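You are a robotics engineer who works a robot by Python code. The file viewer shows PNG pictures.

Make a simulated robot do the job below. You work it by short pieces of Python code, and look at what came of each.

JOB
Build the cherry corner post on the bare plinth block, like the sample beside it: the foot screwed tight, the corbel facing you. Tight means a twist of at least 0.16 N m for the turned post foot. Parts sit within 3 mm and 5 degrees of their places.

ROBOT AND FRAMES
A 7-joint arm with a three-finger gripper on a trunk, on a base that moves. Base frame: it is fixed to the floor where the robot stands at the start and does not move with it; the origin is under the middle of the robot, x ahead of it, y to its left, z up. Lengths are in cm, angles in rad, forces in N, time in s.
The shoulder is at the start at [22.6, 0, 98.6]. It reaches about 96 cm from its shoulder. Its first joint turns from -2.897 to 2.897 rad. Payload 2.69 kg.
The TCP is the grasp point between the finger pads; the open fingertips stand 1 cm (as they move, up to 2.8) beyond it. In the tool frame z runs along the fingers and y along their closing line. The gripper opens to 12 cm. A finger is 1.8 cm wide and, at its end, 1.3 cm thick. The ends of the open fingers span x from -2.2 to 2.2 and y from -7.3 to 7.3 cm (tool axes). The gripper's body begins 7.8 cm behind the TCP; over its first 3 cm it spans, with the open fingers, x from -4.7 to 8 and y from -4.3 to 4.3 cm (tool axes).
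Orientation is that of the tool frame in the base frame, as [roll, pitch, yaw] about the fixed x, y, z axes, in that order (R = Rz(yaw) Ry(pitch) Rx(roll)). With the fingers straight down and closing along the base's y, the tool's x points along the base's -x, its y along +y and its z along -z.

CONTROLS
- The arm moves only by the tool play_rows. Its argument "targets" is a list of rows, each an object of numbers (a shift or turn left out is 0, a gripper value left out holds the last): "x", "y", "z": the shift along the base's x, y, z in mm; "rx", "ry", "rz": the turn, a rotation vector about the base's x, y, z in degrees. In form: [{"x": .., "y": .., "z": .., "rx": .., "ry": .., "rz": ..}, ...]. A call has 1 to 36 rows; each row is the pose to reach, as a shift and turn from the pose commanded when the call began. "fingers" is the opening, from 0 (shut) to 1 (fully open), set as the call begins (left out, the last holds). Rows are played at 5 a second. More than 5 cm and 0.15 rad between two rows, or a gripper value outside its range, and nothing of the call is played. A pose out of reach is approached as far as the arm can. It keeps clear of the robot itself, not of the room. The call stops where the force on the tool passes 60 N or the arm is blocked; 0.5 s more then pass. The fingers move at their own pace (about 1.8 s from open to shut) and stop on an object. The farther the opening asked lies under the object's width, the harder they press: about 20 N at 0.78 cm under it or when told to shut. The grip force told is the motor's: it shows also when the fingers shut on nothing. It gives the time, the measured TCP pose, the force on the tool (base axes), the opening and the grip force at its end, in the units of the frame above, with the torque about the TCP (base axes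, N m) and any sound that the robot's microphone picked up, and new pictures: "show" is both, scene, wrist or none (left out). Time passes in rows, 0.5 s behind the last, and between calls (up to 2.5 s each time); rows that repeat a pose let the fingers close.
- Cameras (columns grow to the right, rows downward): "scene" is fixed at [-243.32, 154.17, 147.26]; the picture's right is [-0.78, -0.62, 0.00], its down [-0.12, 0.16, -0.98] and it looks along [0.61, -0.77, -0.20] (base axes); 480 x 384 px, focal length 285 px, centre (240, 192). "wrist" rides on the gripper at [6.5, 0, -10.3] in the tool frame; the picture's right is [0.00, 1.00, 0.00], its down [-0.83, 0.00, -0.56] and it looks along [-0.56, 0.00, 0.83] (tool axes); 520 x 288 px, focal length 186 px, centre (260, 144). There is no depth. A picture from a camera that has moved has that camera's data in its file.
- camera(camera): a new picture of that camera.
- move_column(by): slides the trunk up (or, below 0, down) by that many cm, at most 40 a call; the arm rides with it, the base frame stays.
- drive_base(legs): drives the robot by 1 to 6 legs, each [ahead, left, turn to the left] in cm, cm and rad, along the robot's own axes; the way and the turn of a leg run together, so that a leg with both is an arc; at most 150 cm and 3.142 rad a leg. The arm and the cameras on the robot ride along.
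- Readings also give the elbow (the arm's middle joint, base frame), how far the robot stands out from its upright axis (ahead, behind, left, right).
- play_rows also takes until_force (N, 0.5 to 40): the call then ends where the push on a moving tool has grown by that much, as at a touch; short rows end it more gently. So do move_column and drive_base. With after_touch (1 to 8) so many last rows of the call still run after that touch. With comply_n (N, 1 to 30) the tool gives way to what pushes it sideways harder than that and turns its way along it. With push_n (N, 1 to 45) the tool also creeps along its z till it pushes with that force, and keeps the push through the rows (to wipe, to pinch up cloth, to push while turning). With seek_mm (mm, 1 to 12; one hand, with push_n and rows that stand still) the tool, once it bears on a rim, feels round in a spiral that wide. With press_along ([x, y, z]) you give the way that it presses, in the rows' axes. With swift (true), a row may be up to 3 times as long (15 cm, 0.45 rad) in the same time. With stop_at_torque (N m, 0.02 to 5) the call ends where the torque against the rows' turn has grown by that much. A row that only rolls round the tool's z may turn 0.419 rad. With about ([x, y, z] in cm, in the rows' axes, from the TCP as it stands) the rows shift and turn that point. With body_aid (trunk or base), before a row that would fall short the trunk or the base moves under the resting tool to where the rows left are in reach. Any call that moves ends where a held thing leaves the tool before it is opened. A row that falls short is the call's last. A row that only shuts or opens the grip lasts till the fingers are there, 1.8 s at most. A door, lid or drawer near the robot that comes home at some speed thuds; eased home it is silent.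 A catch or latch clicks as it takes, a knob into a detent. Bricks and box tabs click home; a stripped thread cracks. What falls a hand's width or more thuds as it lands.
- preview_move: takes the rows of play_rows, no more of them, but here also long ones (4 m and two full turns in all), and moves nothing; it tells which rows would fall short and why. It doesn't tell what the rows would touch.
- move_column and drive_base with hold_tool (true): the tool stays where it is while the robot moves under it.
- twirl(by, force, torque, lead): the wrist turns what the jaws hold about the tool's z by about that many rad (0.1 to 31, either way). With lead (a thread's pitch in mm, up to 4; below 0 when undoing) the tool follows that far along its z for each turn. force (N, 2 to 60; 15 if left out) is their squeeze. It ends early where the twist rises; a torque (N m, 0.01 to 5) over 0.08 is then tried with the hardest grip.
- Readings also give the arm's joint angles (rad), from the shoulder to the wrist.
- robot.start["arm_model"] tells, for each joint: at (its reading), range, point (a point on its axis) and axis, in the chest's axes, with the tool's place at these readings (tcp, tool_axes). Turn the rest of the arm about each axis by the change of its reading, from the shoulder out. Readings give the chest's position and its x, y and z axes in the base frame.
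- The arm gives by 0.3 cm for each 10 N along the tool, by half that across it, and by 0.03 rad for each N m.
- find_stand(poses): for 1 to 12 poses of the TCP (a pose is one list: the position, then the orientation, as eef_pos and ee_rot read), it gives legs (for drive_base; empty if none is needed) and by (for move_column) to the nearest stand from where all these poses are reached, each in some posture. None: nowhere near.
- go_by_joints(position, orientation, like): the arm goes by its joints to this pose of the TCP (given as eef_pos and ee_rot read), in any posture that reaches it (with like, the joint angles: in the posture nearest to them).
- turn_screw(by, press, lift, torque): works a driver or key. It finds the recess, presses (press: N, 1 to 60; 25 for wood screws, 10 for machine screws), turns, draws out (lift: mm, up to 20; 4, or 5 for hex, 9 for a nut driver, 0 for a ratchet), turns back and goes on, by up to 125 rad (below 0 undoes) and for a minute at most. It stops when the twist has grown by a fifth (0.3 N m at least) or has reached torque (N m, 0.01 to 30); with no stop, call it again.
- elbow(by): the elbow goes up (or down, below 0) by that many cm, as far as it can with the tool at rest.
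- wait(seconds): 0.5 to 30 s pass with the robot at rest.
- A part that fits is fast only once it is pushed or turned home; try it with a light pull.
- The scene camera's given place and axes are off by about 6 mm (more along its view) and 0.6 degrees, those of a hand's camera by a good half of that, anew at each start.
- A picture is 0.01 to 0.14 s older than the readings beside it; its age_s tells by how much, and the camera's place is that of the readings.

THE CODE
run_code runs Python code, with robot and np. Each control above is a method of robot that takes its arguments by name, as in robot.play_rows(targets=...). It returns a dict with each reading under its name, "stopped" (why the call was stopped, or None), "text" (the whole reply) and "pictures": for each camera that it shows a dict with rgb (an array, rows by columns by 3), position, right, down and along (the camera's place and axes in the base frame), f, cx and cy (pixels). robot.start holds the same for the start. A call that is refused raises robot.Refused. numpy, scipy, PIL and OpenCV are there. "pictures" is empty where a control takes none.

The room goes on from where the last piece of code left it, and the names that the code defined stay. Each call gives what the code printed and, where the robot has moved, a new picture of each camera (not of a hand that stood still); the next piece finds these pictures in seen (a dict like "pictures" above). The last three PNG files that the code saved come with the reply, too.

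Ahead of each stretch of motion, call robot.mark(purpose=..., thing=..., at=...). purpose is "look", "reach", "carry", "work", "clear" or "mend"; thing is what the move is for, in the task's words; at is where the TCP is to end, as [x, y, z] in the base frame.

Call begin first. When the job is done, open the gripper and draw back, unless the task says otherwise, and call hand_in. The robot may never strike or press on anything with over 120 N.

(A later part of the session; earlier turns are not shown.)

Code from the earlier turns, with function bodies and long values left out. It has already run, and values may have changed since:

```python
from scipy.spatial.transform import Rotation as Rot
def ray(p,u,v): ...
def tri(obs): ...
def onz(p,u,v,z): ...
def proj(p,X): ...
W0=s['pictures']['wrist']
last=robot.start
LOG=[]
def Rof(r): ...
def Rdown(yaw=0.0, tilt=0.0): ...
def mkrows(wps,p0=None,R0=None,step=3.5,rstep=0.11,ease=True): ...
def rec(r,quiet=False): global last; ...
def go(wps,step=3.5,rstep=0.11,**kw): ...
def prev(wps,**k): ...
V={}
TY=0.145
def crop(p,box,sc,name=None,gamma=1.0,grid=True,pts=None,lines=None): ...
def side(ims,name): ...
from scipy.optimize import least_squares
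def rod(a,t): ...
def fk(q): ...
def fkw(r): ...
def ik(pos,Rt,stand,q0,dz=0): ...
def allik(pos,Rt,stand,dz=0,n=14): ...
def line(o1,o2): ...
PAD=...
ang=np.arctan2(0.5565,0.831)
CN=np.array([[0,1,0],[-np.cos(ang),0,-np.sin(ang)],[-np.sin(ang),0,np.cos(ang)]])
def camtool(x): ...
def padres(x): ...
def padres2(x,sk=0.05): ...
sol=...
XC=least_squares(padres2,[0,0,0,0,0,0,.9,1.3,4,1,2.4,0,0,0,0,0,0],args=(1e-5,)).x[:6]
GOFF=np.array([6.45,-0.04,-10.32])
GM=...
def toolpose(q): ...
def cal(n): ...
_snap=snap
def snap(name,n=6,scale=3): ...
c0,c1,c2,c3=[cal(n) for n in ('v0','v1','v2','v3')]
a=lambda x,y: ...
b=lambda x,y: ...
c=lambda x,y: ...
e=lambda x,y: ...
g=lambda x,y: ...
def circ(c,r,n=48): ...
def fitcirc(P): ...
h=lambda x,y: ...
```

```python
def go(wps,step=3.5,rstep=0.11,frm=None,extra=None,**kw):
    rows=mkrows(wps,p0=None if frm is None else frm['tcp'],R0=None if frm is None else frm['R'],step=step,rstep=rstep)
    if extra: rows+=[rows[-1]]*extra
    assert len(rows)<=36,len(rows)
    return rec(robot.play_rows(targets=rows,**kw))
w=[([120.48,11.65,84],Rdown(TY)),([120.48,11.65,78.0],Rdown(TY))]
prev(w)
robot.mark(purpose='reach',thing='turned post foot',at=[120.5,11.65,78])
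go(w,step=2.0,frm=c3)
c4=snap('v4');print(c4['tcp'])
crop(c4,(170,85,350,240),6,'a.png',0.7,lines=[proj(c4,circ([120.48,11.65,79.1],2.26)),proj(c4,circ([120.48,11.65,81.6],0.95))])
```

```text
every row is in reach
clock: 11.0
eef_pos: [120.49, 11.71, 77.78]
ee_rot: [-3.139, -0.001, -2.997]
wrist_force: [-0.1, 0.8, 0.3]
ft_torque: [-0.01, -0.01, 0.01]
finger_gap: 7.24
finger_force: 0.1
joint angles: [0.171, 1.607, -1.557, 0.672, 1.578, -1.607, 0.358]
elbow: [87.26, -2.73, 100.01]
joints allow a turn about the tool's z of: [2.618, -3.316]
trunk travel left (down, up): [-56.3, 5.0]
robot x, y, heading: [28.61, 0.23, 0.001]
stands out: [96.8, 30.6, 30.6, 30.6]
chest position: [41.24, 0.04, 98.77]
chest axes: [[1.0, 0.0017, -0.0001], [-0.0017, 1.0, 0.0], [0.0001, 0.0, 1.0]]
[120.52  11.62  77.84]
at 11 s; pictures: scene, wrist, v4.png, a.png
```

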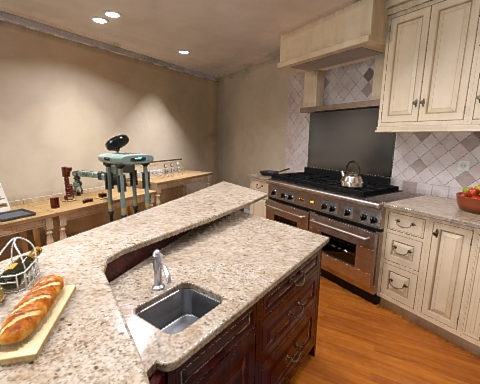

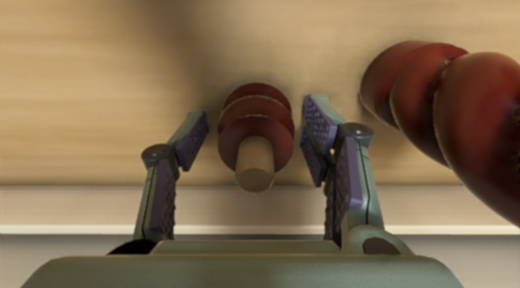

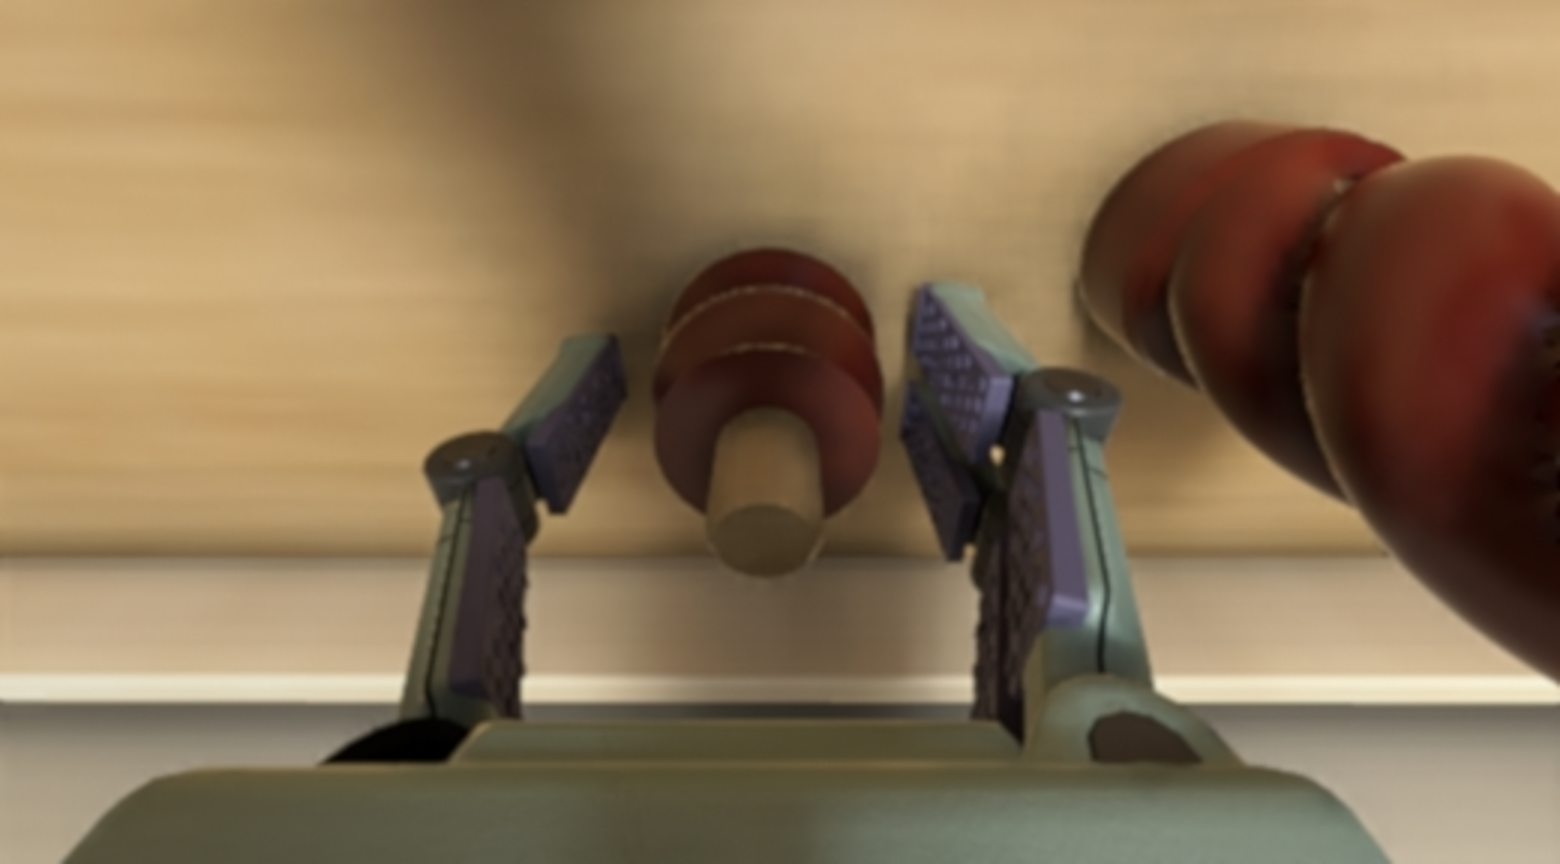

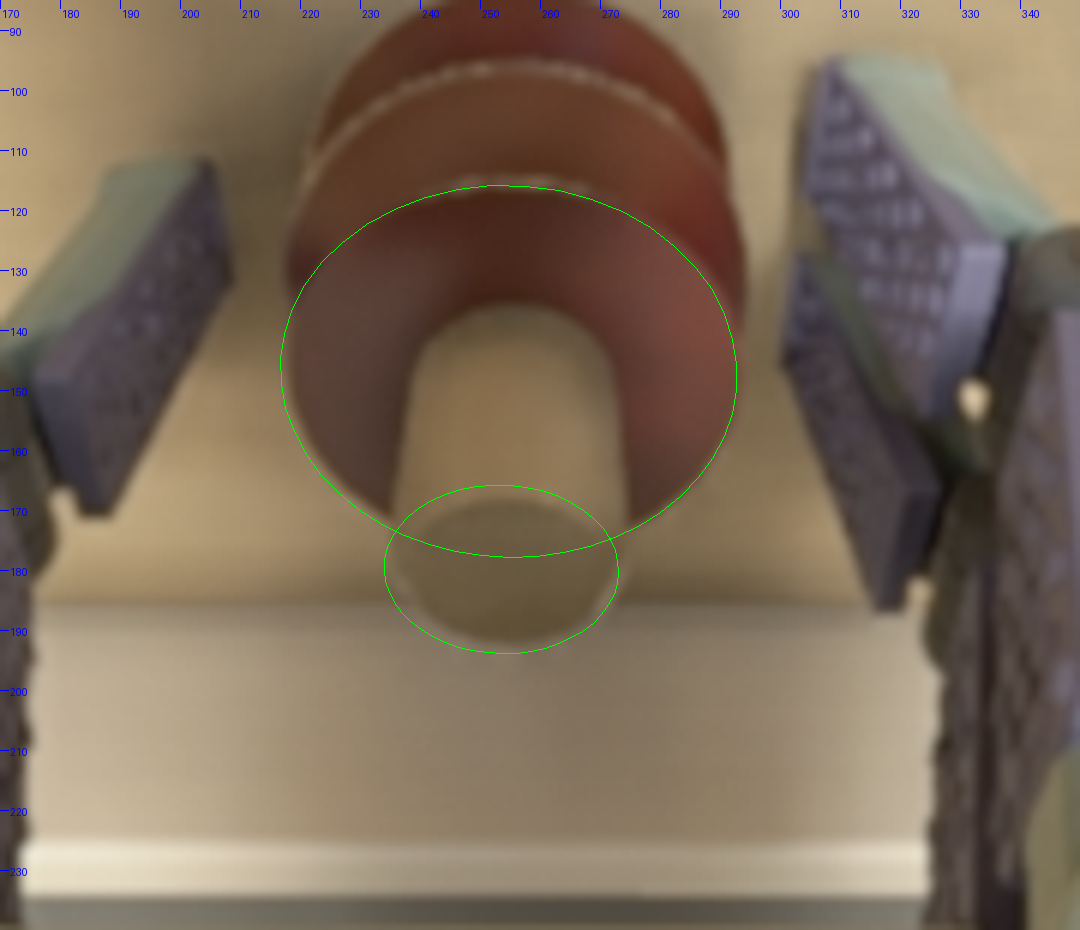

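```python
rec(robot.play_rows(targets=[{}],fingers=0.0))
c5=snap('v5');print(c5['tcp'])
```

```text
clock: 12.3
eef_pos: [120.49, 11.71, 77.82]
ee_rot: [-3.139, 0.001, -2.997]
wrist_force: [-0.2, 0.0, 0.2]
mean force: [0.01, 0.09, 0.02]
ft_torque: [0.05, -0.02, 0.01]
finger_gap: 5.36
finger_force: 19.9
joint angles: [0.171, 1.607, -1.557, 0.674, 1.578, -1.607, 0.358]
elbow: [87.23, -2.57, 100.02]
joints allow a turn about the tool's z of: [2.618, -3.316]
trunk travel left (down, up): [-56.3, 5.0]
robot x, y, heading: [28.61, 0.23, 0.001]
stands out: [96.8, 30.6, 30.6, 30.6]
chest position: [41.24, 0.04, 98.77]
chest axes: [[1.0, 0.0017, 0.0], [-0.0017, 1.0, 0.0], [0.0, 0.0, 1.0]]
[120.52  11.63  77.87]
at 12 s; pictures: scene, wrist, v5.png
```

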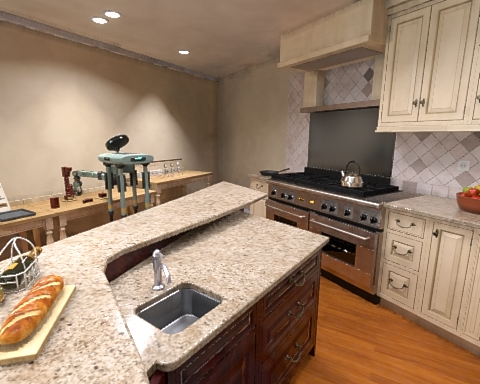

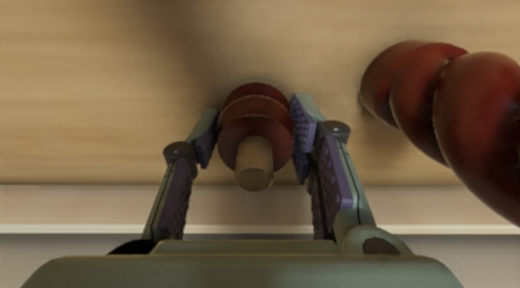

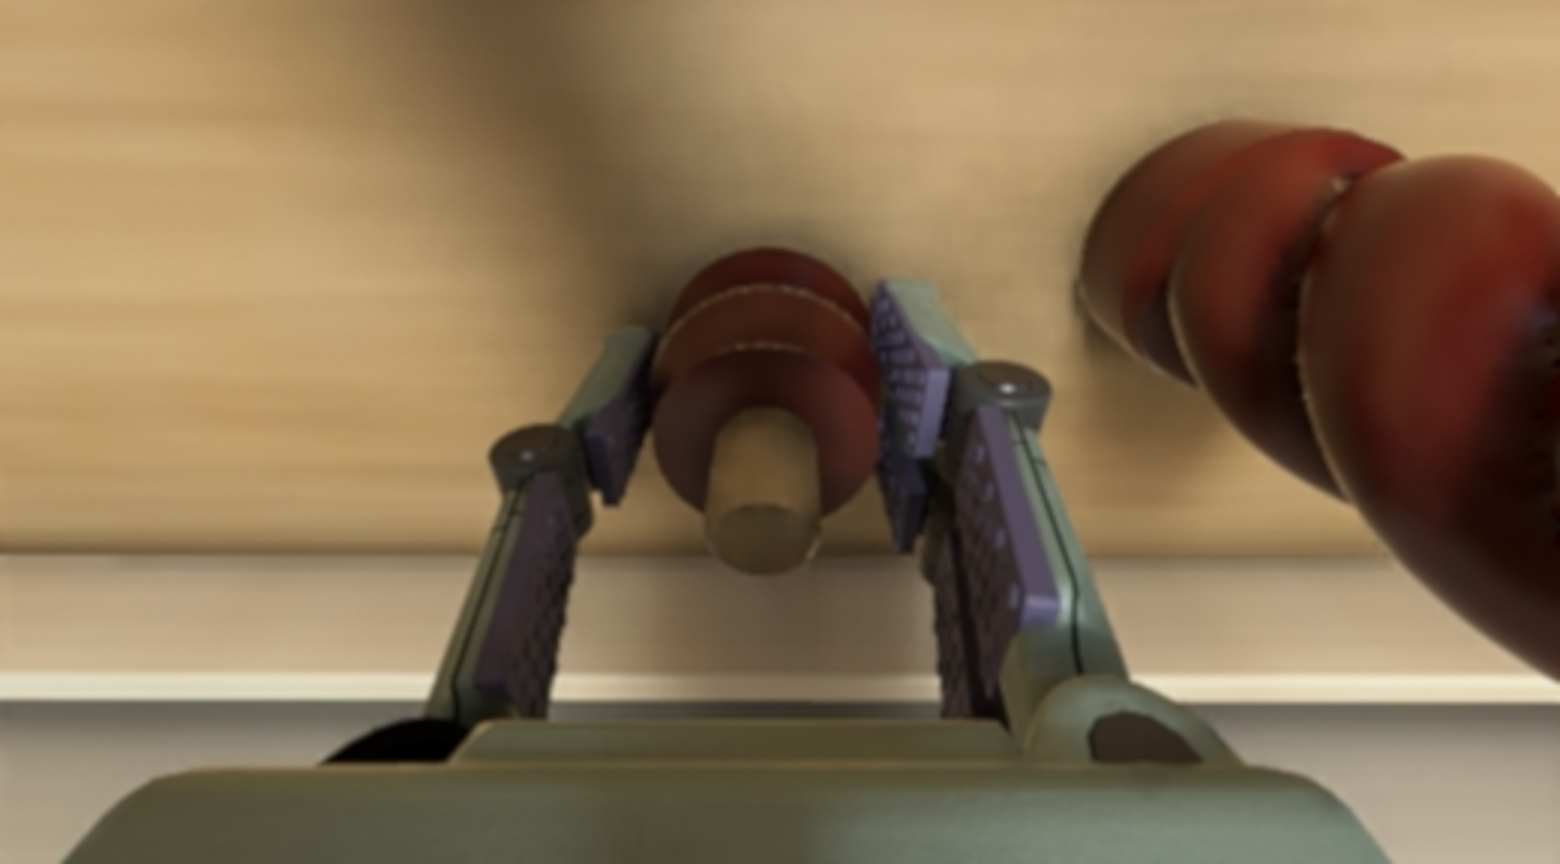

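```python
print('plinth screws',[onz(*c(*q),75.25) for q in [(125,255),(478,255),(528,547)]])
PL=(onz(*c(125,255),75.25)+onz(*c(528,547),75.25))/2;print(PL)
for z in (79,79.5,80):print(z,np.mean([onz(*c(*q),z) for q in [(160,412),(410,412),(454,607),(232,607)]],0))
def bez(P,R0,R1,n=14):
    from math import comb
    P=np.array(P,float);k=len(P)-1;out=[];rv=(R1*R0.inv()).as_rotvec()
    for t in np.linspace(0,1,n+1)[1:]:
        out.append((sum(comb(k,i)*t**i*(1-t)**(k-i)*P[i] for i in range(k+1)),Rot.from_rotvec(rv*(3*t*t-2*t**3))*R0))
    return out
w=bez([c5['tcp'],[120,10.5,90],[104,3,95],[PL[0]+0.5,PL[1],94]],c5['R'],Rdown(TY))
prev(w)
robot.mark(purpose='carry',thing='turned post foot',at=[float(PL[0]),float(PL[1]),84])
go(w,step=3.0,frm=c5)
c6=snap('v6');print(c6['tcp'])
```

```text
plinth screws [array([81.36, -5.74, 75.25]), array([80.  ,  3.54, 75.25]), array([89.28,  4.84, 75.25])]
[85.32 -0.45 75.25]
79 [86.1  -0.65 79.  ]
79.5 [85.71 -0.51 79.5 ]
80 [85.32 -0.38 80.  ]
every row is in reach
clock: 16.2
eef_pos: [85.79, -0.26, 93.84]
ee_rot: [-3.139, -0.001, -2.997]
wrist_force: [-0.5, -0.5, -0.5]
ft_torque: [0.0, 0.02, -0.01]
finger_gap: 5.36
finger_force: 19.5
joint angles: [1.189, 1.861, -1.147, 2.185, 2.053, -1.731, 0.955]
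elbow: [66.61, -30.3, 110.55]
joints allow a turn about the tool's z of: [1.047, -4.014]
trunk travel left (down, up): [-56.3, 5.0]
robot x, y, heading: [28.61, 0.23, 0.001]
stands out: [62.0, 30.6, 30.6, 37.1]
chest position: [41.25, 0.05, 98.69]
chest axes: [[1.0, 0.0017, -0.0001], [-0.0017, 1.0, 0.0], [0.0001, 0.0, 1.0]]
[85.77 -0.35 93.93]
at 16 s; pictures: scene, wrist, v6.png
```

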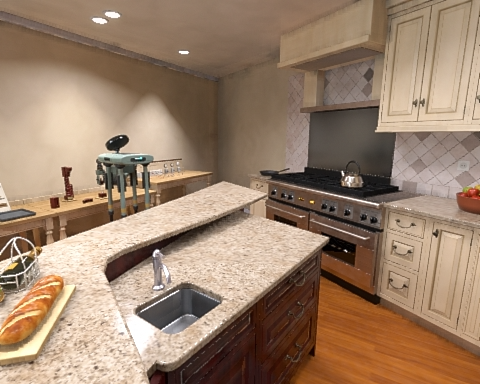

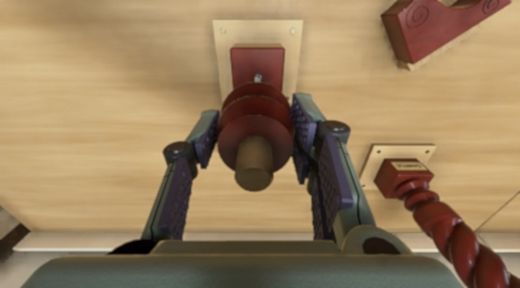

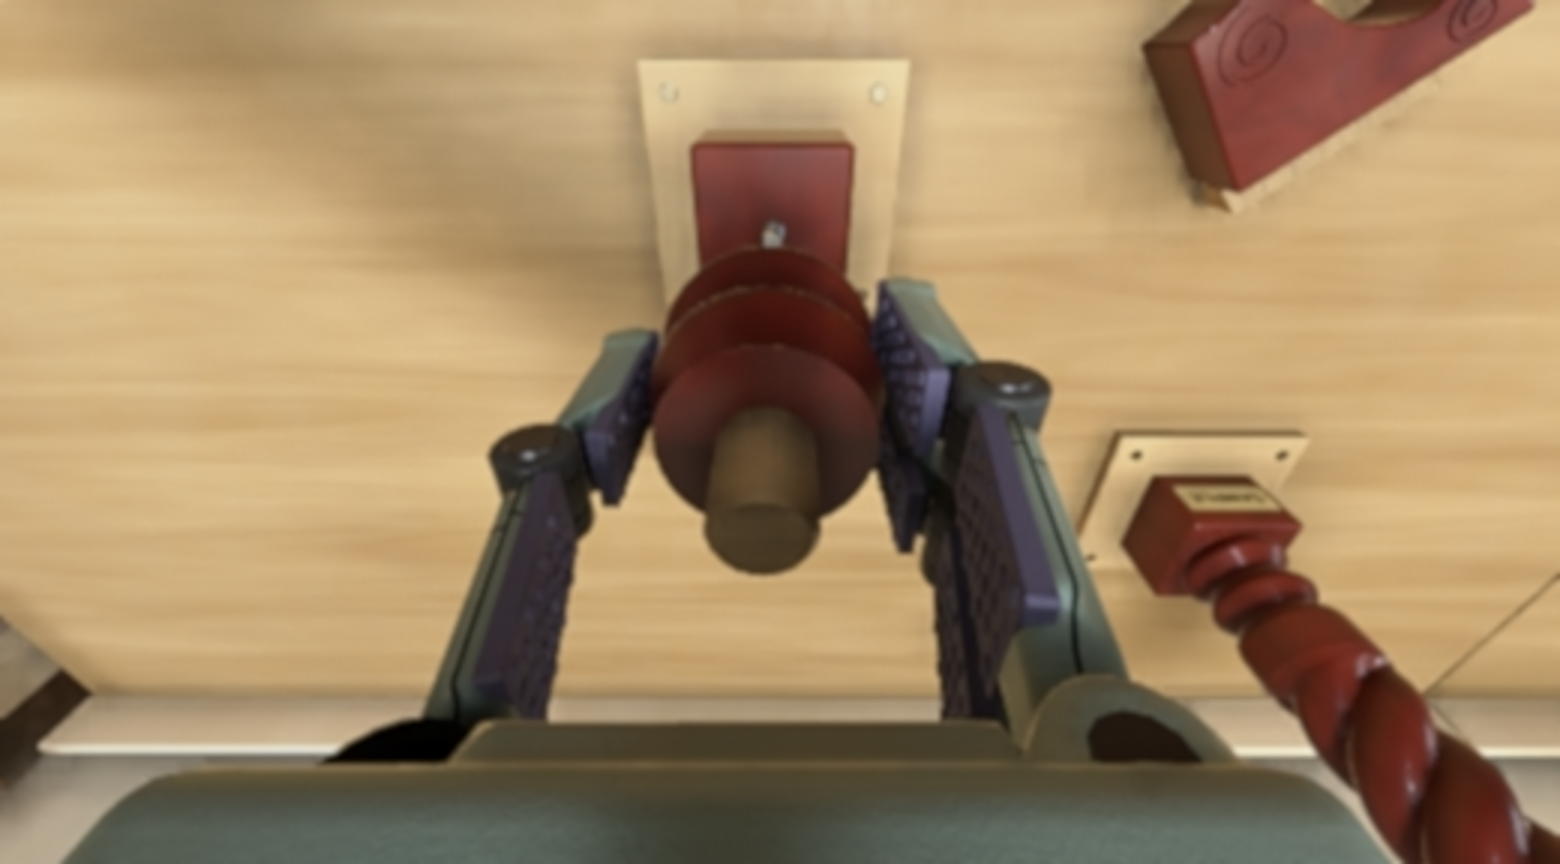

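```python
crop(c6,(205,10,310,105),12,'a.png',0.8)
crop(c6,(370,0,520,80),10,'b.png',0.8)
crop(c6,(205,75,310,200),9,'c.png',0.6)
```

```text
at 16 s; pictures: a.png, b.png, c.png
```

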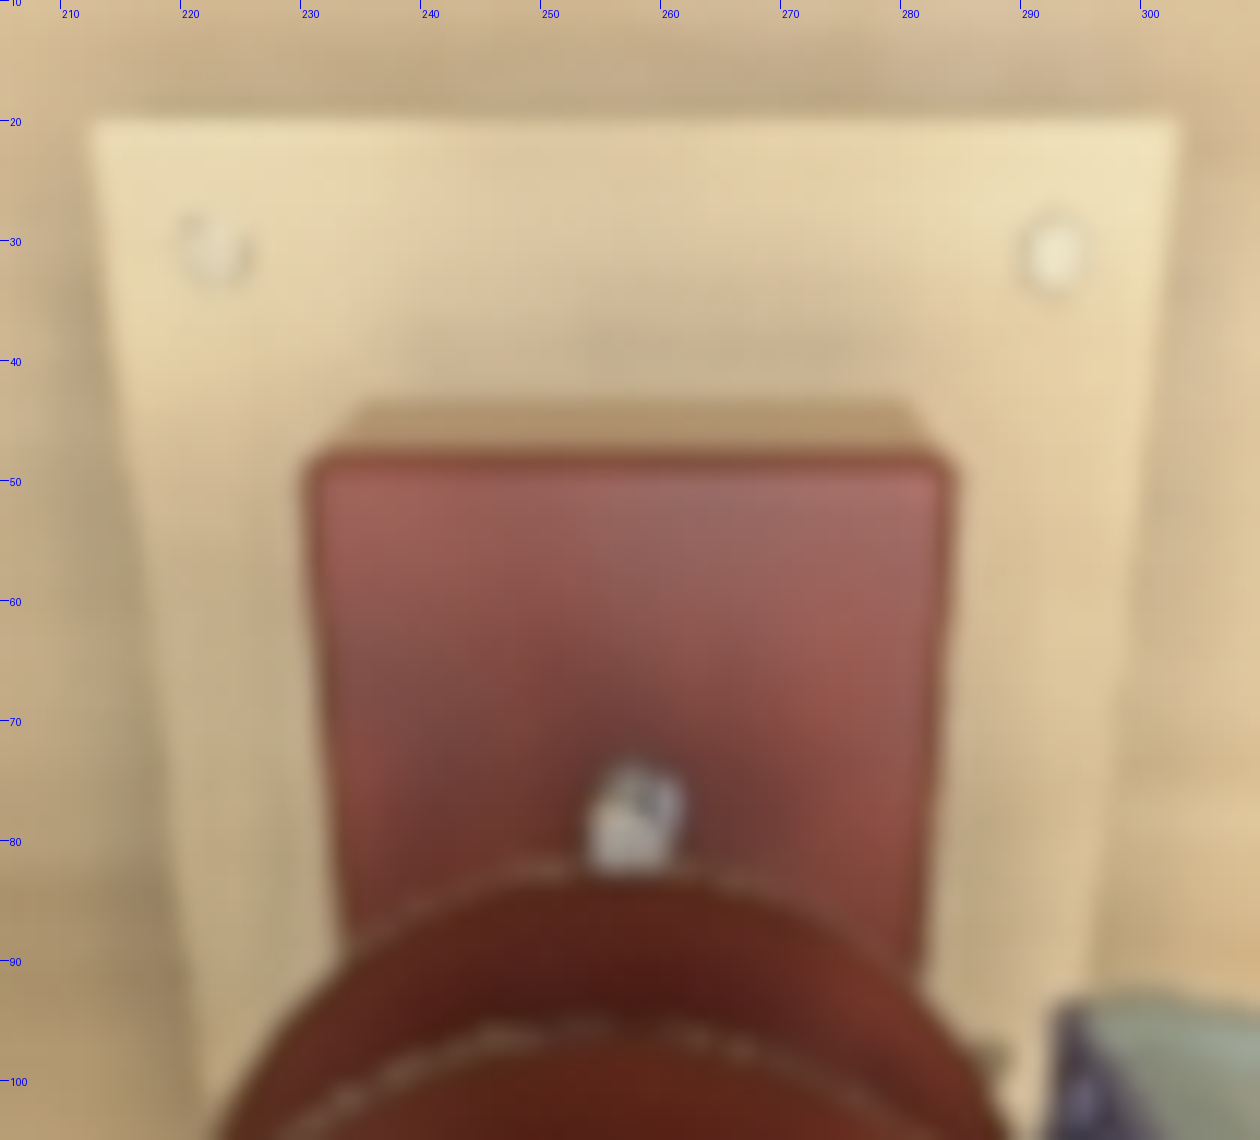

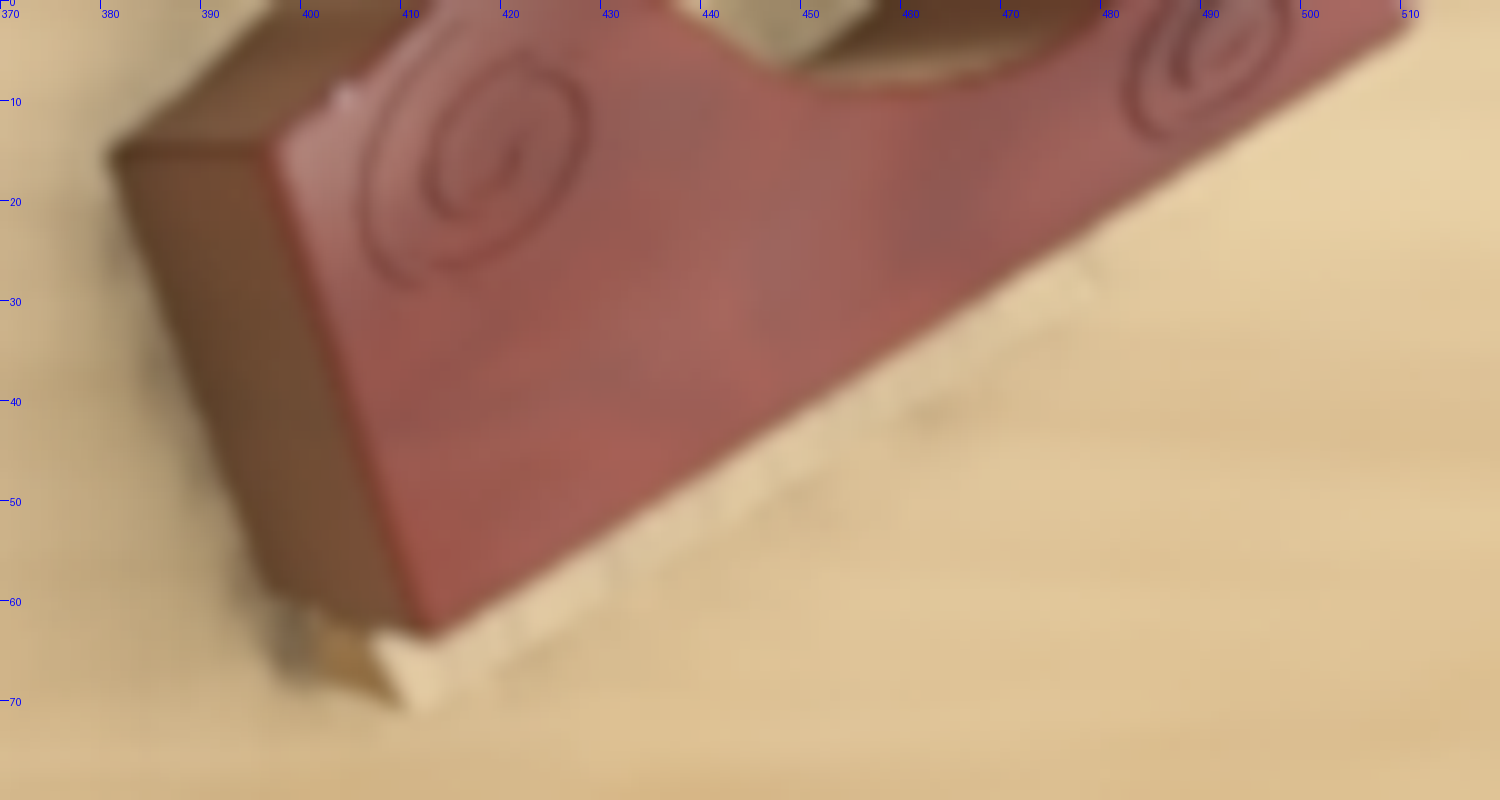

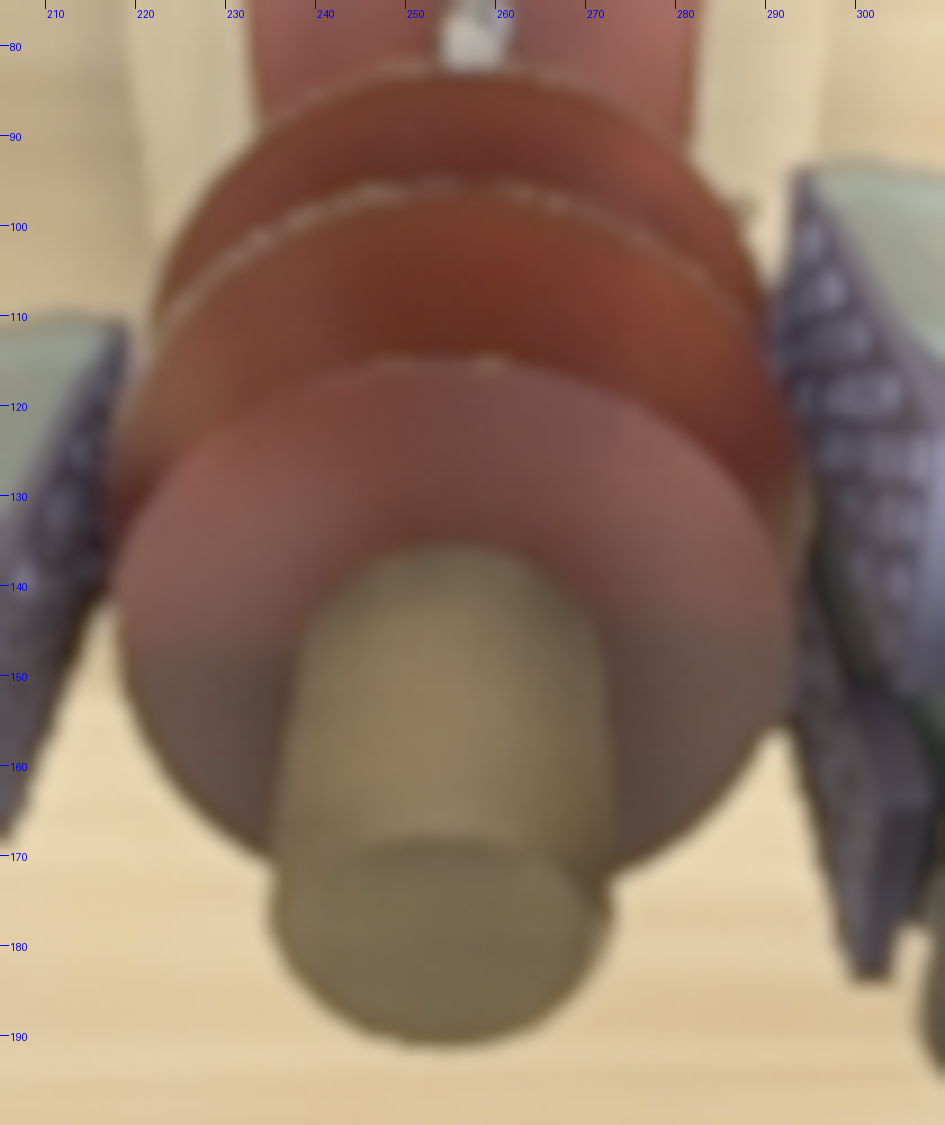

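```python
k=lambda x,y:(c6,205+x/12,10+y/12)
T={}
for n,o in [('sc1',[c(125,255),k(215,253)]),('sc2',[c(478,255),k(1055,253)]),('sc3',[c(528,547),k(982,1064)]),('t1',[c(160,412),k(300,455)]),('t2',[c(410,412),k(962,455)]),
  ('b1',[c(201,315),k(362,400)]),('b2',[c(431,315),k(905,400)]),('studbase',[c(312,517),k(633,803)]),
  ('s1',[a(868,579),b(478,90),g(1016,18),(c6,1136/3,455/3)]),('s2',[a(1136,556),b(697,90),g(1174,18),(c6,1283/3,455/3)])]:
    T[n],rs=tri(o);print(n,T[n],rs)
for n1,n2 in [('sc1','sc2'),('t1','t2'),('b1','b2')]:
    d=T[n2]-T[n1];print((T[n1]+T[n2])/2+np.array([d[1],-d[0],0])/2,np.linalg.norm(d),np.arctan2(-d[0],d[1]))
for z in (81,81.5,82):print(onz(*c(302,557),z))
Ct=camtool(XC)
for z in (-1.0,-1.25,-1.5):print(z,fitcirc([onz(Ct,205+x/9,75+y/9,z) for x,y in [(440,360),(250,410),(640,405),(113,620),(798,640),(150,750),(250,850),(740,775),(640,862)]]))
for z in (2.4,2.6):print(z,fitcirc([onz(Ct,205+x/9,75+y/9,z) for x,y in [(460,66),(260,132),(690,160),(175,245),(745,245),(350,85),(570,85)]]))
```

```text
sc1 [81.36 -5.71 75.26] [0.03 0.03]
sc2 [80.02  3.54 75.23] [0. 0.]
sc3 [89.24  4.84 75.29] [0.01 0.01]
t1 [82.59 -3.97 80.1 ] [0.05 0.05]
t2 [81.66  2.34 80.1 ] [0.05 0.05]
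b1 [82.53 -3.91 75.66] [0.01 0.01]
b2 [81.68  2.21 75.54] [0.06 0.06]
studbase [85.3  -0.42 80.14] [0.04 0.04]
s1 [97.06 24.73 75.28] [0.07 0.05 0.02 0.06]
s2 [95.68 34.   75.27] [0.1  0.08 0.01 0.08]
[85.31 -0.41 75.24] 9.340436487962187 0.1447792409302876
[85.28 -0.35 80.1 ] 6.378182368721063 0.14638375567638615
[85.17 -0.42 75.6 ] 6.181613568297579 0.13936225731186277
[85.96 -0.63 81.  ]
[85.54 -0.48 81.5 ]
[85.13 -0.34 82.  ]
-1.0 (array([-0.02,  0.06]), np.float64(2.2742977754017915))
-1.25 (array([0.16, 0.07]), np.float64(2.2128930807626266))
-1.5 (array([0.34, 0.08]), np.float64(2.1514883861234613))
2.4 (array([0.5 , 0.07]), np.float64(2.5247796634209165))
2.6 (array([0.4 , 0.07]), np.float64(2.564667292768497))
at 16 s; pictures: none, as the robot has not moved
```

```python
ST=np.array([85.3,-0.41,0.])
R1=Rdown(TY+1.57);off=R1.apply([0.12,0.06,0])
P1=ST-off+[0,0,86.0]
w=[(P1,R1)];prev(w,rstep=0.14)
go(w,rstep=0.14,frm=c6)
c7=snap('v7');print(c7['tcp'],P1)
sq=lambda c,h,yaw=TY:np.array(c)+Rot.from_euler('z',yaw).apply(np.array([[-1,-1,0],[-1,1,0],[1,1,0],[1,-1,0],[-1,-1,0]])*h)
crop(c7,(180,0,340,130),8,'a.png',0.8,lines=[proj(c7,sq(ST+[0,0,80.1],3.19))],pts=proj(c7,sq(ST+[0,0,75.26],4.67)))
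```

```text
every row is in reach
clock: 19.3
eef_pos: [85.4, -0.41, 85.97]
ee_rot: [3.139, -0.002, -1.427]
wrist_force: [-1.1, 0.2, -1.0]
ft_torque: [0.01, -0.02, -0.01]
finger_gap: 5.36
finger_force: 19.3
joint angles: [1.182, 1.707, -1.293, 2.297, 1.859, -1.686, -0.56]
elbow: [67.88, -31.35, 104.5]
joints allow a turn about the tool's z of: [2.443, -2.443]
trunk travel left (down, up): [-56.3, 5.0]
robot x, y, heading: [28.61, 0.23, 0.001]
stands out: [61.6, 30.6, 30.6, 37.9]
chest position: [41.24, 0.05, 98.71]
chest axes: [[1.0, 0.0017, 0.0], [-0.0017, 1.0, 0.0], [0.0, 0.0, 1.0]]
[85.43 -0.39 85.99] [85.34 -0.28 86.  ]
at 19 s; pictures: scene, wrist, v7.png, a.png
```

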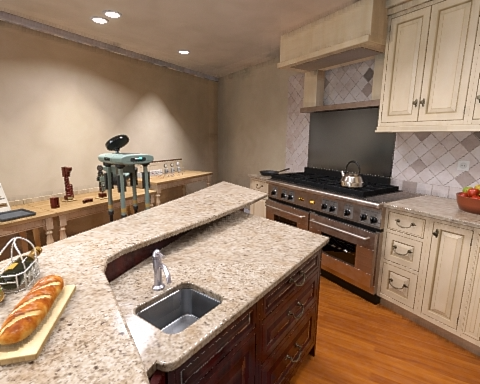

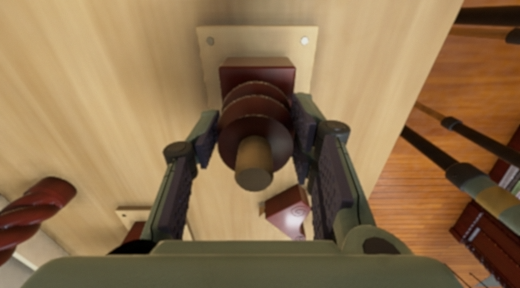

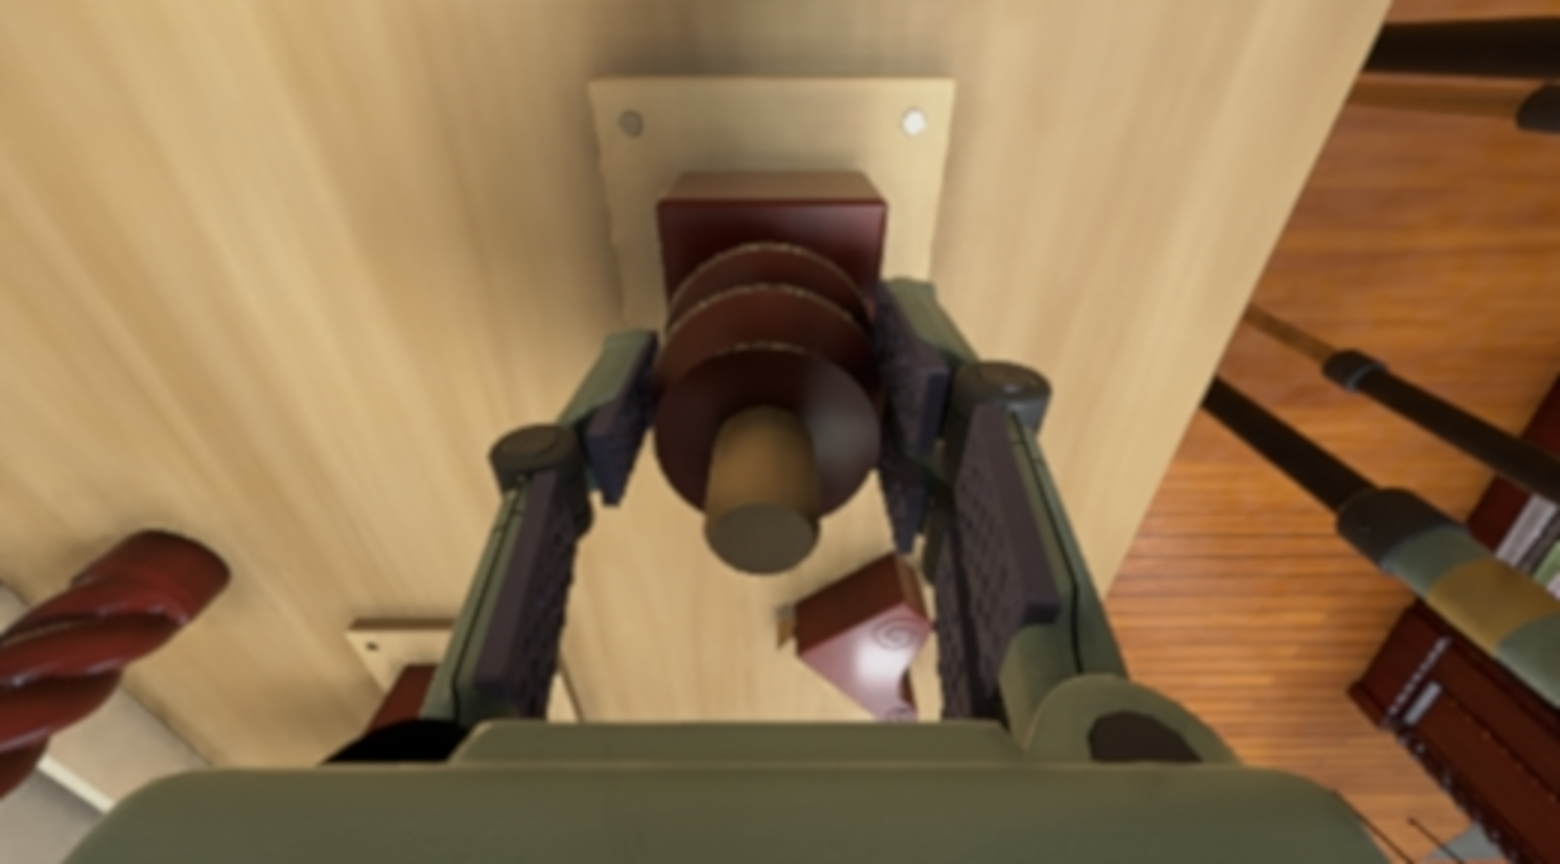

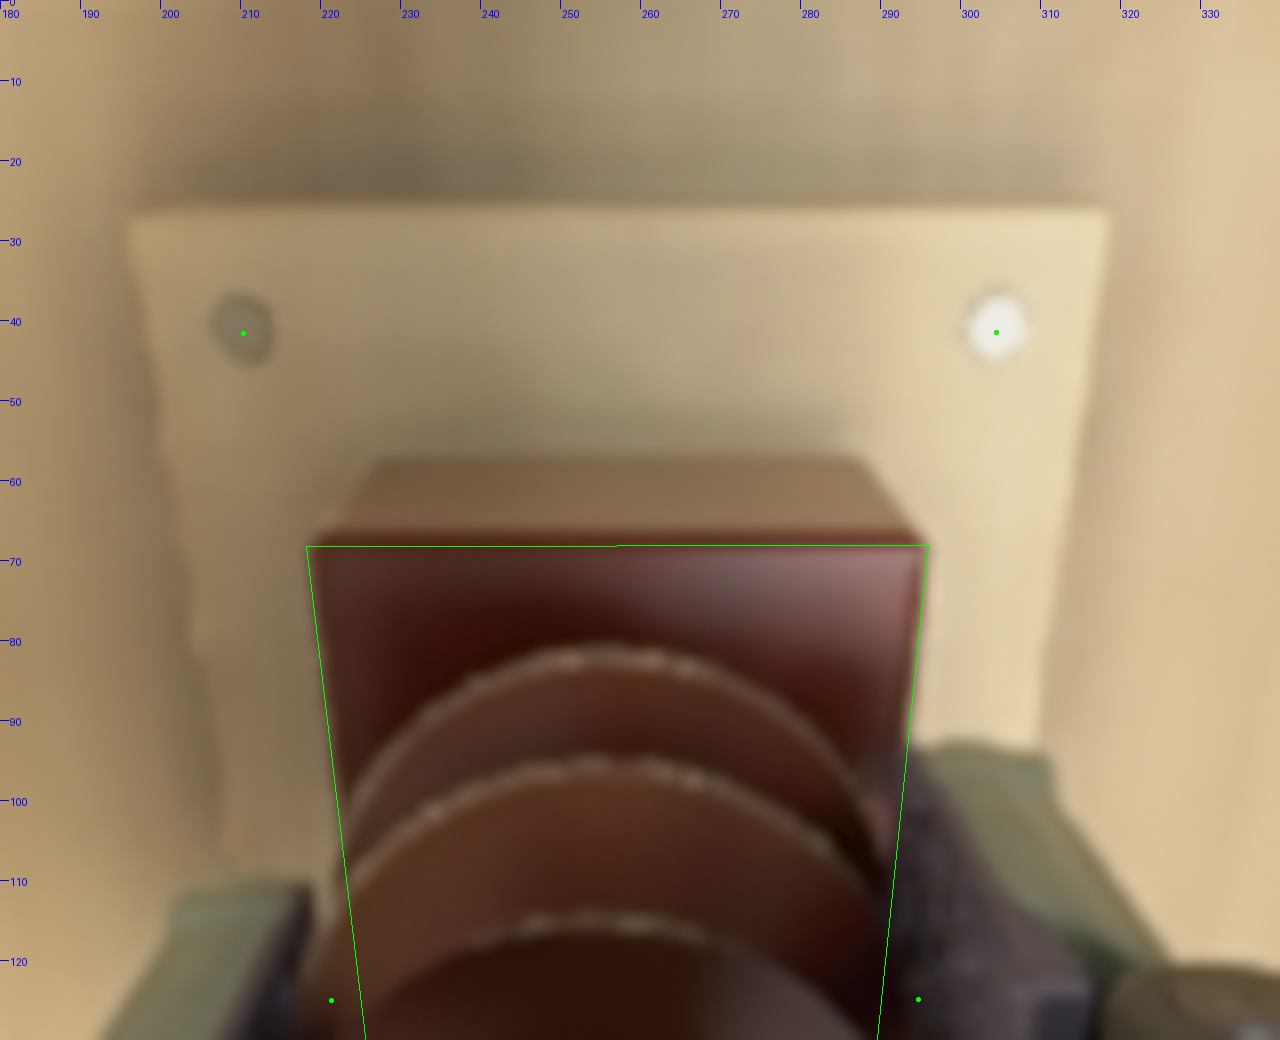

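```python
rows=[{'x':-0.8,'y':0.4,'z':-z} for z in np.arange(3,27,2.0)]
rec(robot.play_rows(targets=rows,until_force=4))
c8=snap('v8');print(c8['tcp'])
```

```text
clock: 21.5
eef_pos: [85.31, -0.61, 84.66]
ee_rot: [-3.139, -0.005, -1.432]
wrist_force: [2.3, -3.0, 0.4]
ft_torque: [-0.02, -0.06, 0.01]
finger_gap: 5.36
finger_force: 19.7
joint angles: [1.185, 1.688, -1.323, 2.314, 1.822, -1.676, -0.553]
elbow: [68.03, -31.74, 103.73]
joints allow a turn about the tool's z of: [2.967, -2.443]
trunk travel left (down, up): [-56.3, 5.0]
robot x, y, heading: [28.61, 0.23, 0.001]
stands out: [61.5, 30.6, 30.6, 38.0]
chest position: [41.25, 0.03, 98.71]
chest axes: [[1.0, 0.0017, -0.0001], [-0.0017, 1.0, 0.0001], [0.0001, -0.0001, 1.0]]
stopped in row 8: the force on the tool changed by as much as was asked; the commanded pose now lies on the row's line, as far along as the tool got
[85.36 -0.52 84.63]
at 22 s; pictures: scene, wrist, v8.png
```

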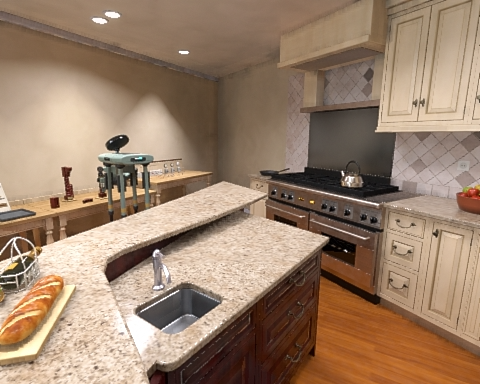

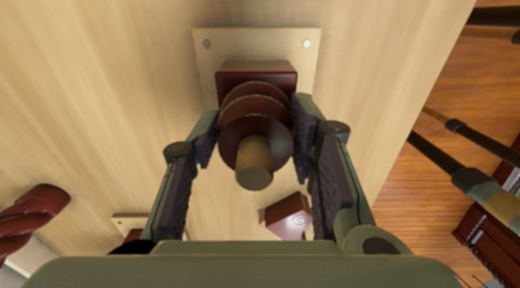

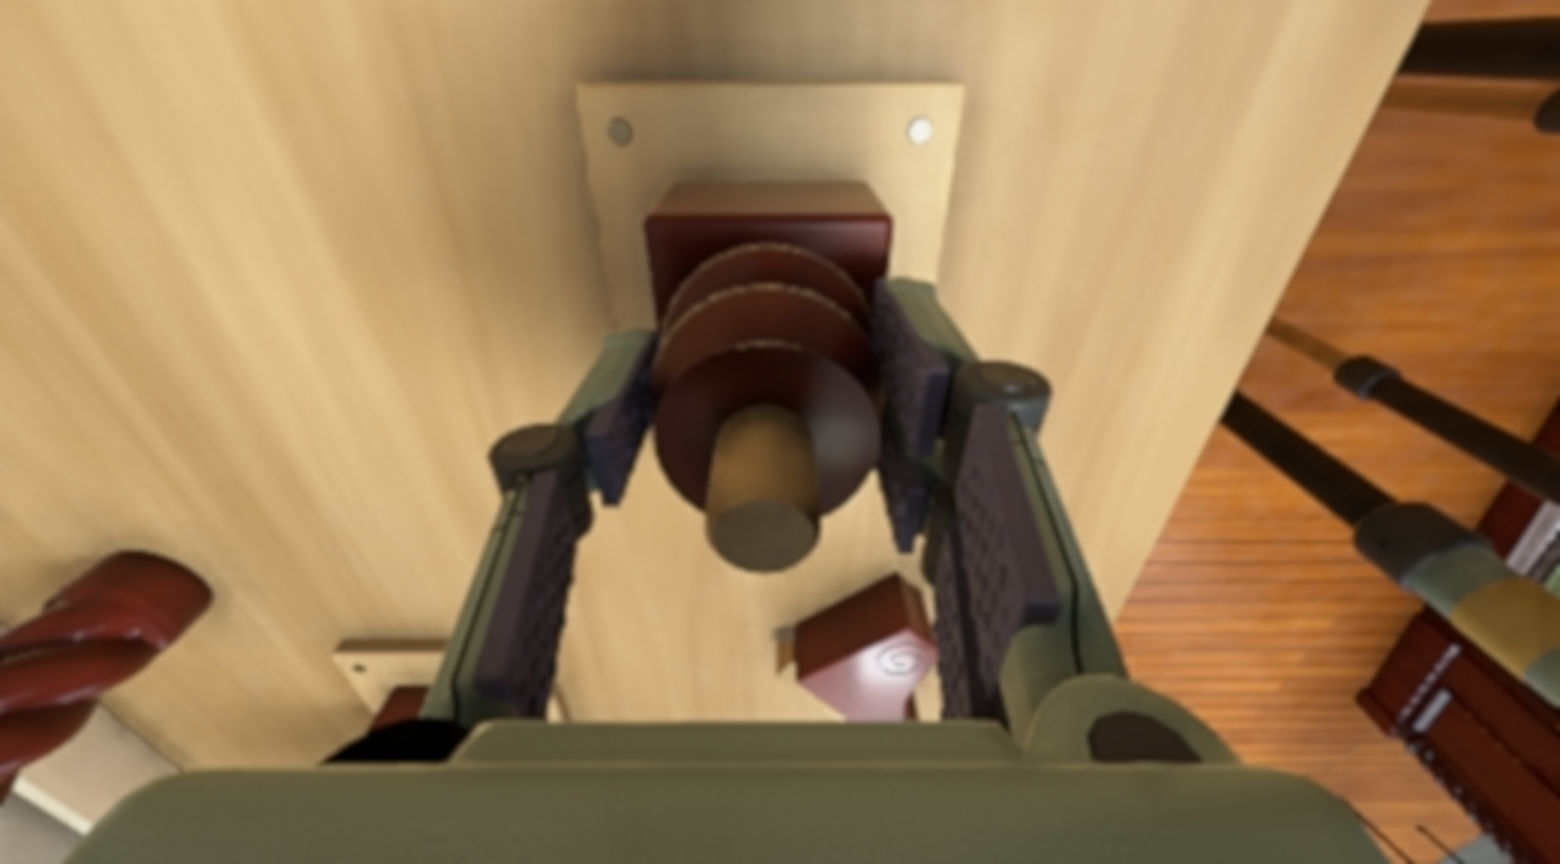

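```python
P=[onz(c8,621/3,131/3,75.26),onz(c8,919/3,130/3,75.26)];d=P[0]-P[1];print('stud seen',(P[0]+P[1])/2+np.array([-d[1],d[0],0])/2,np.linalg.norm(d))
robot.mark(purpose='work',thing='turned post foot',at=[85.3,-0.45,83.5])
an=np.r_[6,18,np.arange(34,147,16),156,160]
rows=[{'rz':-float(t),'x':0.2,'y':0.0} for t in an]
rec(robot.play_rows(targets=rows,push_n=5,stop_at_torque=0.2))
c9=snap('v9');print(c9['tcp'])
```

```text
stud seen [85.31 -0.55 75.26] 9.274116666519637
clock: 24.3
eef_pos: [85.21, -0.39, 84.6]
ee_rot: [-3.139, 0.002, 2.068]
wrist_force: [-1.2, -1.9, 3.0]
ft_torque: [-0.12, 0.18, 0.05]
finger_gap: 5.36
finger_force: 20.1
joint angles: [1.239, 1.943, -1.428, 2.316, 1.941, -1.424, 2.152]
elbow: [65.64, -30.29, 112.1]
joints allow a turn about the tool's z of: [0.873, -5.236]
trunk travel left (down, up): [-56.3, 5.0]
robot x, y, heading: [28.61, 0.23, 0.001]
stands out: [61.6, 30.6, 30.6, 37.7]
chest position: [41.22, 0.04, 98.71]
chest axes: [[1.0, 0.0018, 0.0003], [-0.0018, 1.0, 0.0001], [-0.0003, -0.0001, 1.0]]
[85.18 -0.42 84.6 ]
at 24 s; pictures: scene, wrist, v9.png
```

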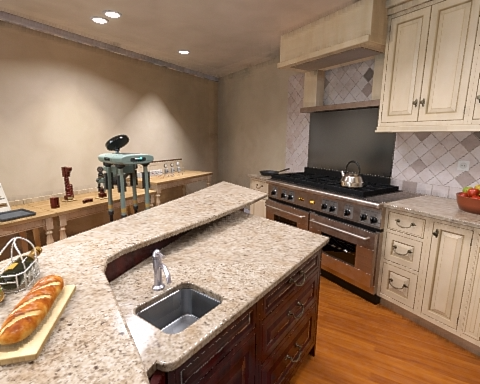

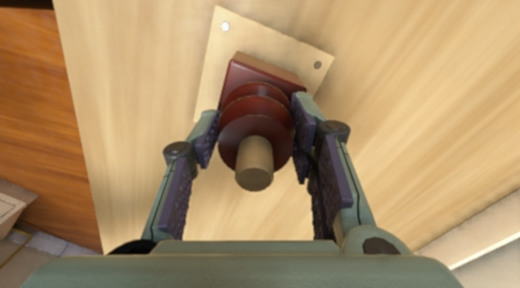

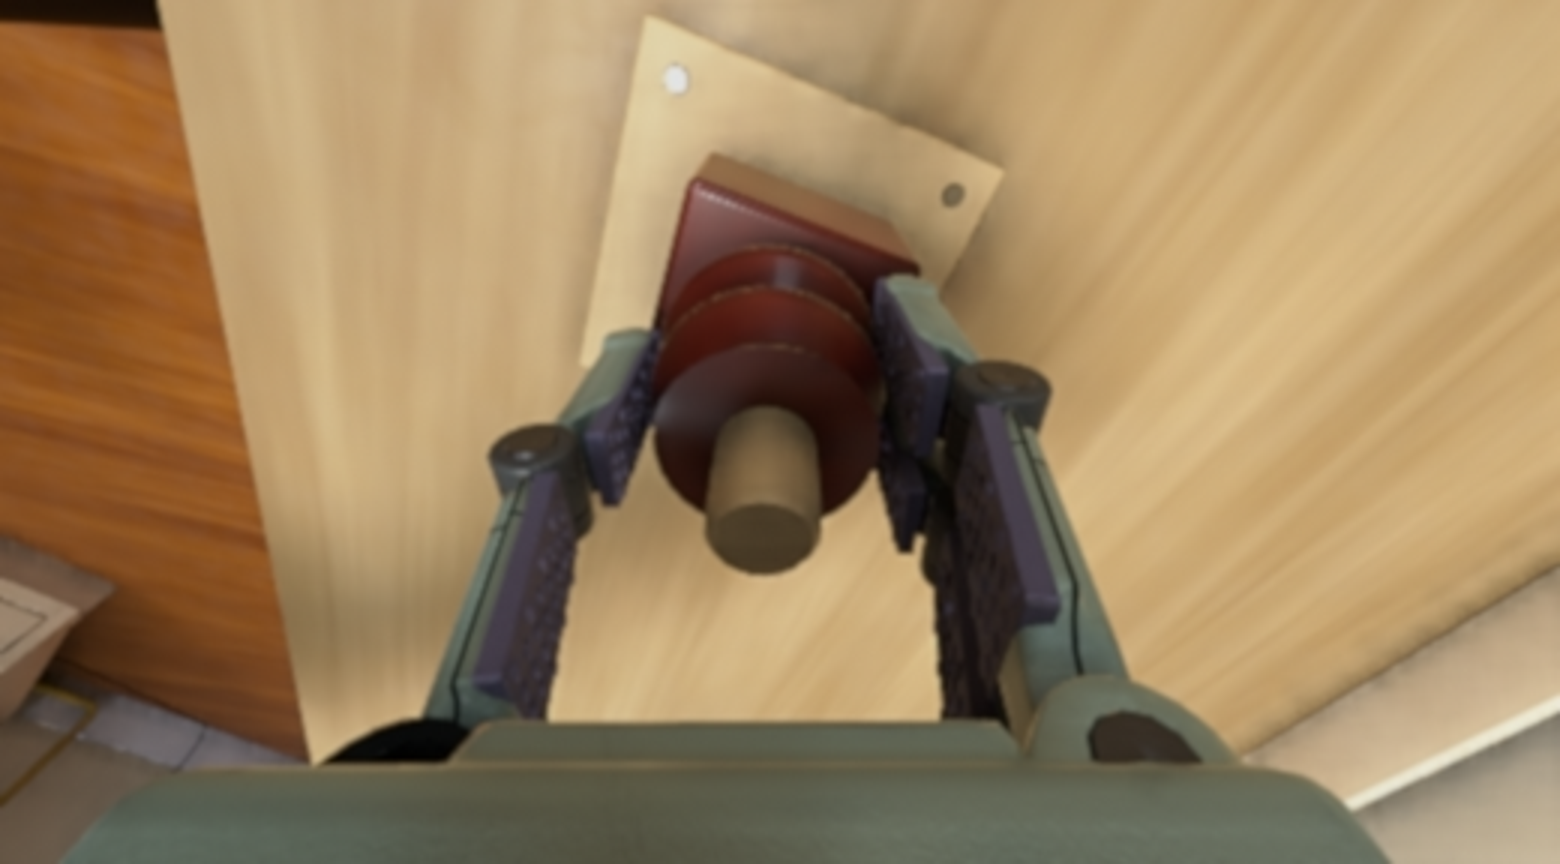

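```python
P=[onz(c9,676/3,79/3,75.26),onz(c9,953/3,194/3,75.26)];d=P[0]-P[1];print('stud seen',(P[0]+P[1])/2+np.array([-d[1],d[0],0])/2,np.linalg.norm(d))
rec(robot.twirl(by=6.3,force=15,torque=0.26,lead=1.5))
c10=snap('v10');print(c10['tcp'])
```

```text
stud seen [85.23 -0.42 75.26] 9.334311660755402
clock: 41.2
eef_pos: [85.2, -0.32, 84.45]
ee_rot: [-3.135, 0.004, 2.067]
wrist_force: [-0.6, 0.7, 0.5]
mean force: [-0.75, -0.42, -0.1]
ft_torque: [0.0, 0.02, -0.04]
finger_gap: 6.7
finger_force: 0.1
joint angles: [1.079, 1.361, -1.176, 2.316, 1.684, -2.007, 2.297]
elbow: [70.89, -29.73, 92.6]
trunk travel left (down, up): [-56.4, 4.9]
robot x, y, heading: [28.61, 0.23, 0.001]
stands out: [62.3, 30.6, 30.6, 37.1]
chest position: [41.16, 0.14, 98.69]
chest axes: [[1.0, 0.0017, -0.0001], [-0.0017, 1.0, 0.0], [0.0001, 0.0, 1.0]]
fingers rolled: 6.301
strokes: 3
[85.22 -0.33 84.4 ]
at 41 s; pictures: scene, wrist, v10.png
```

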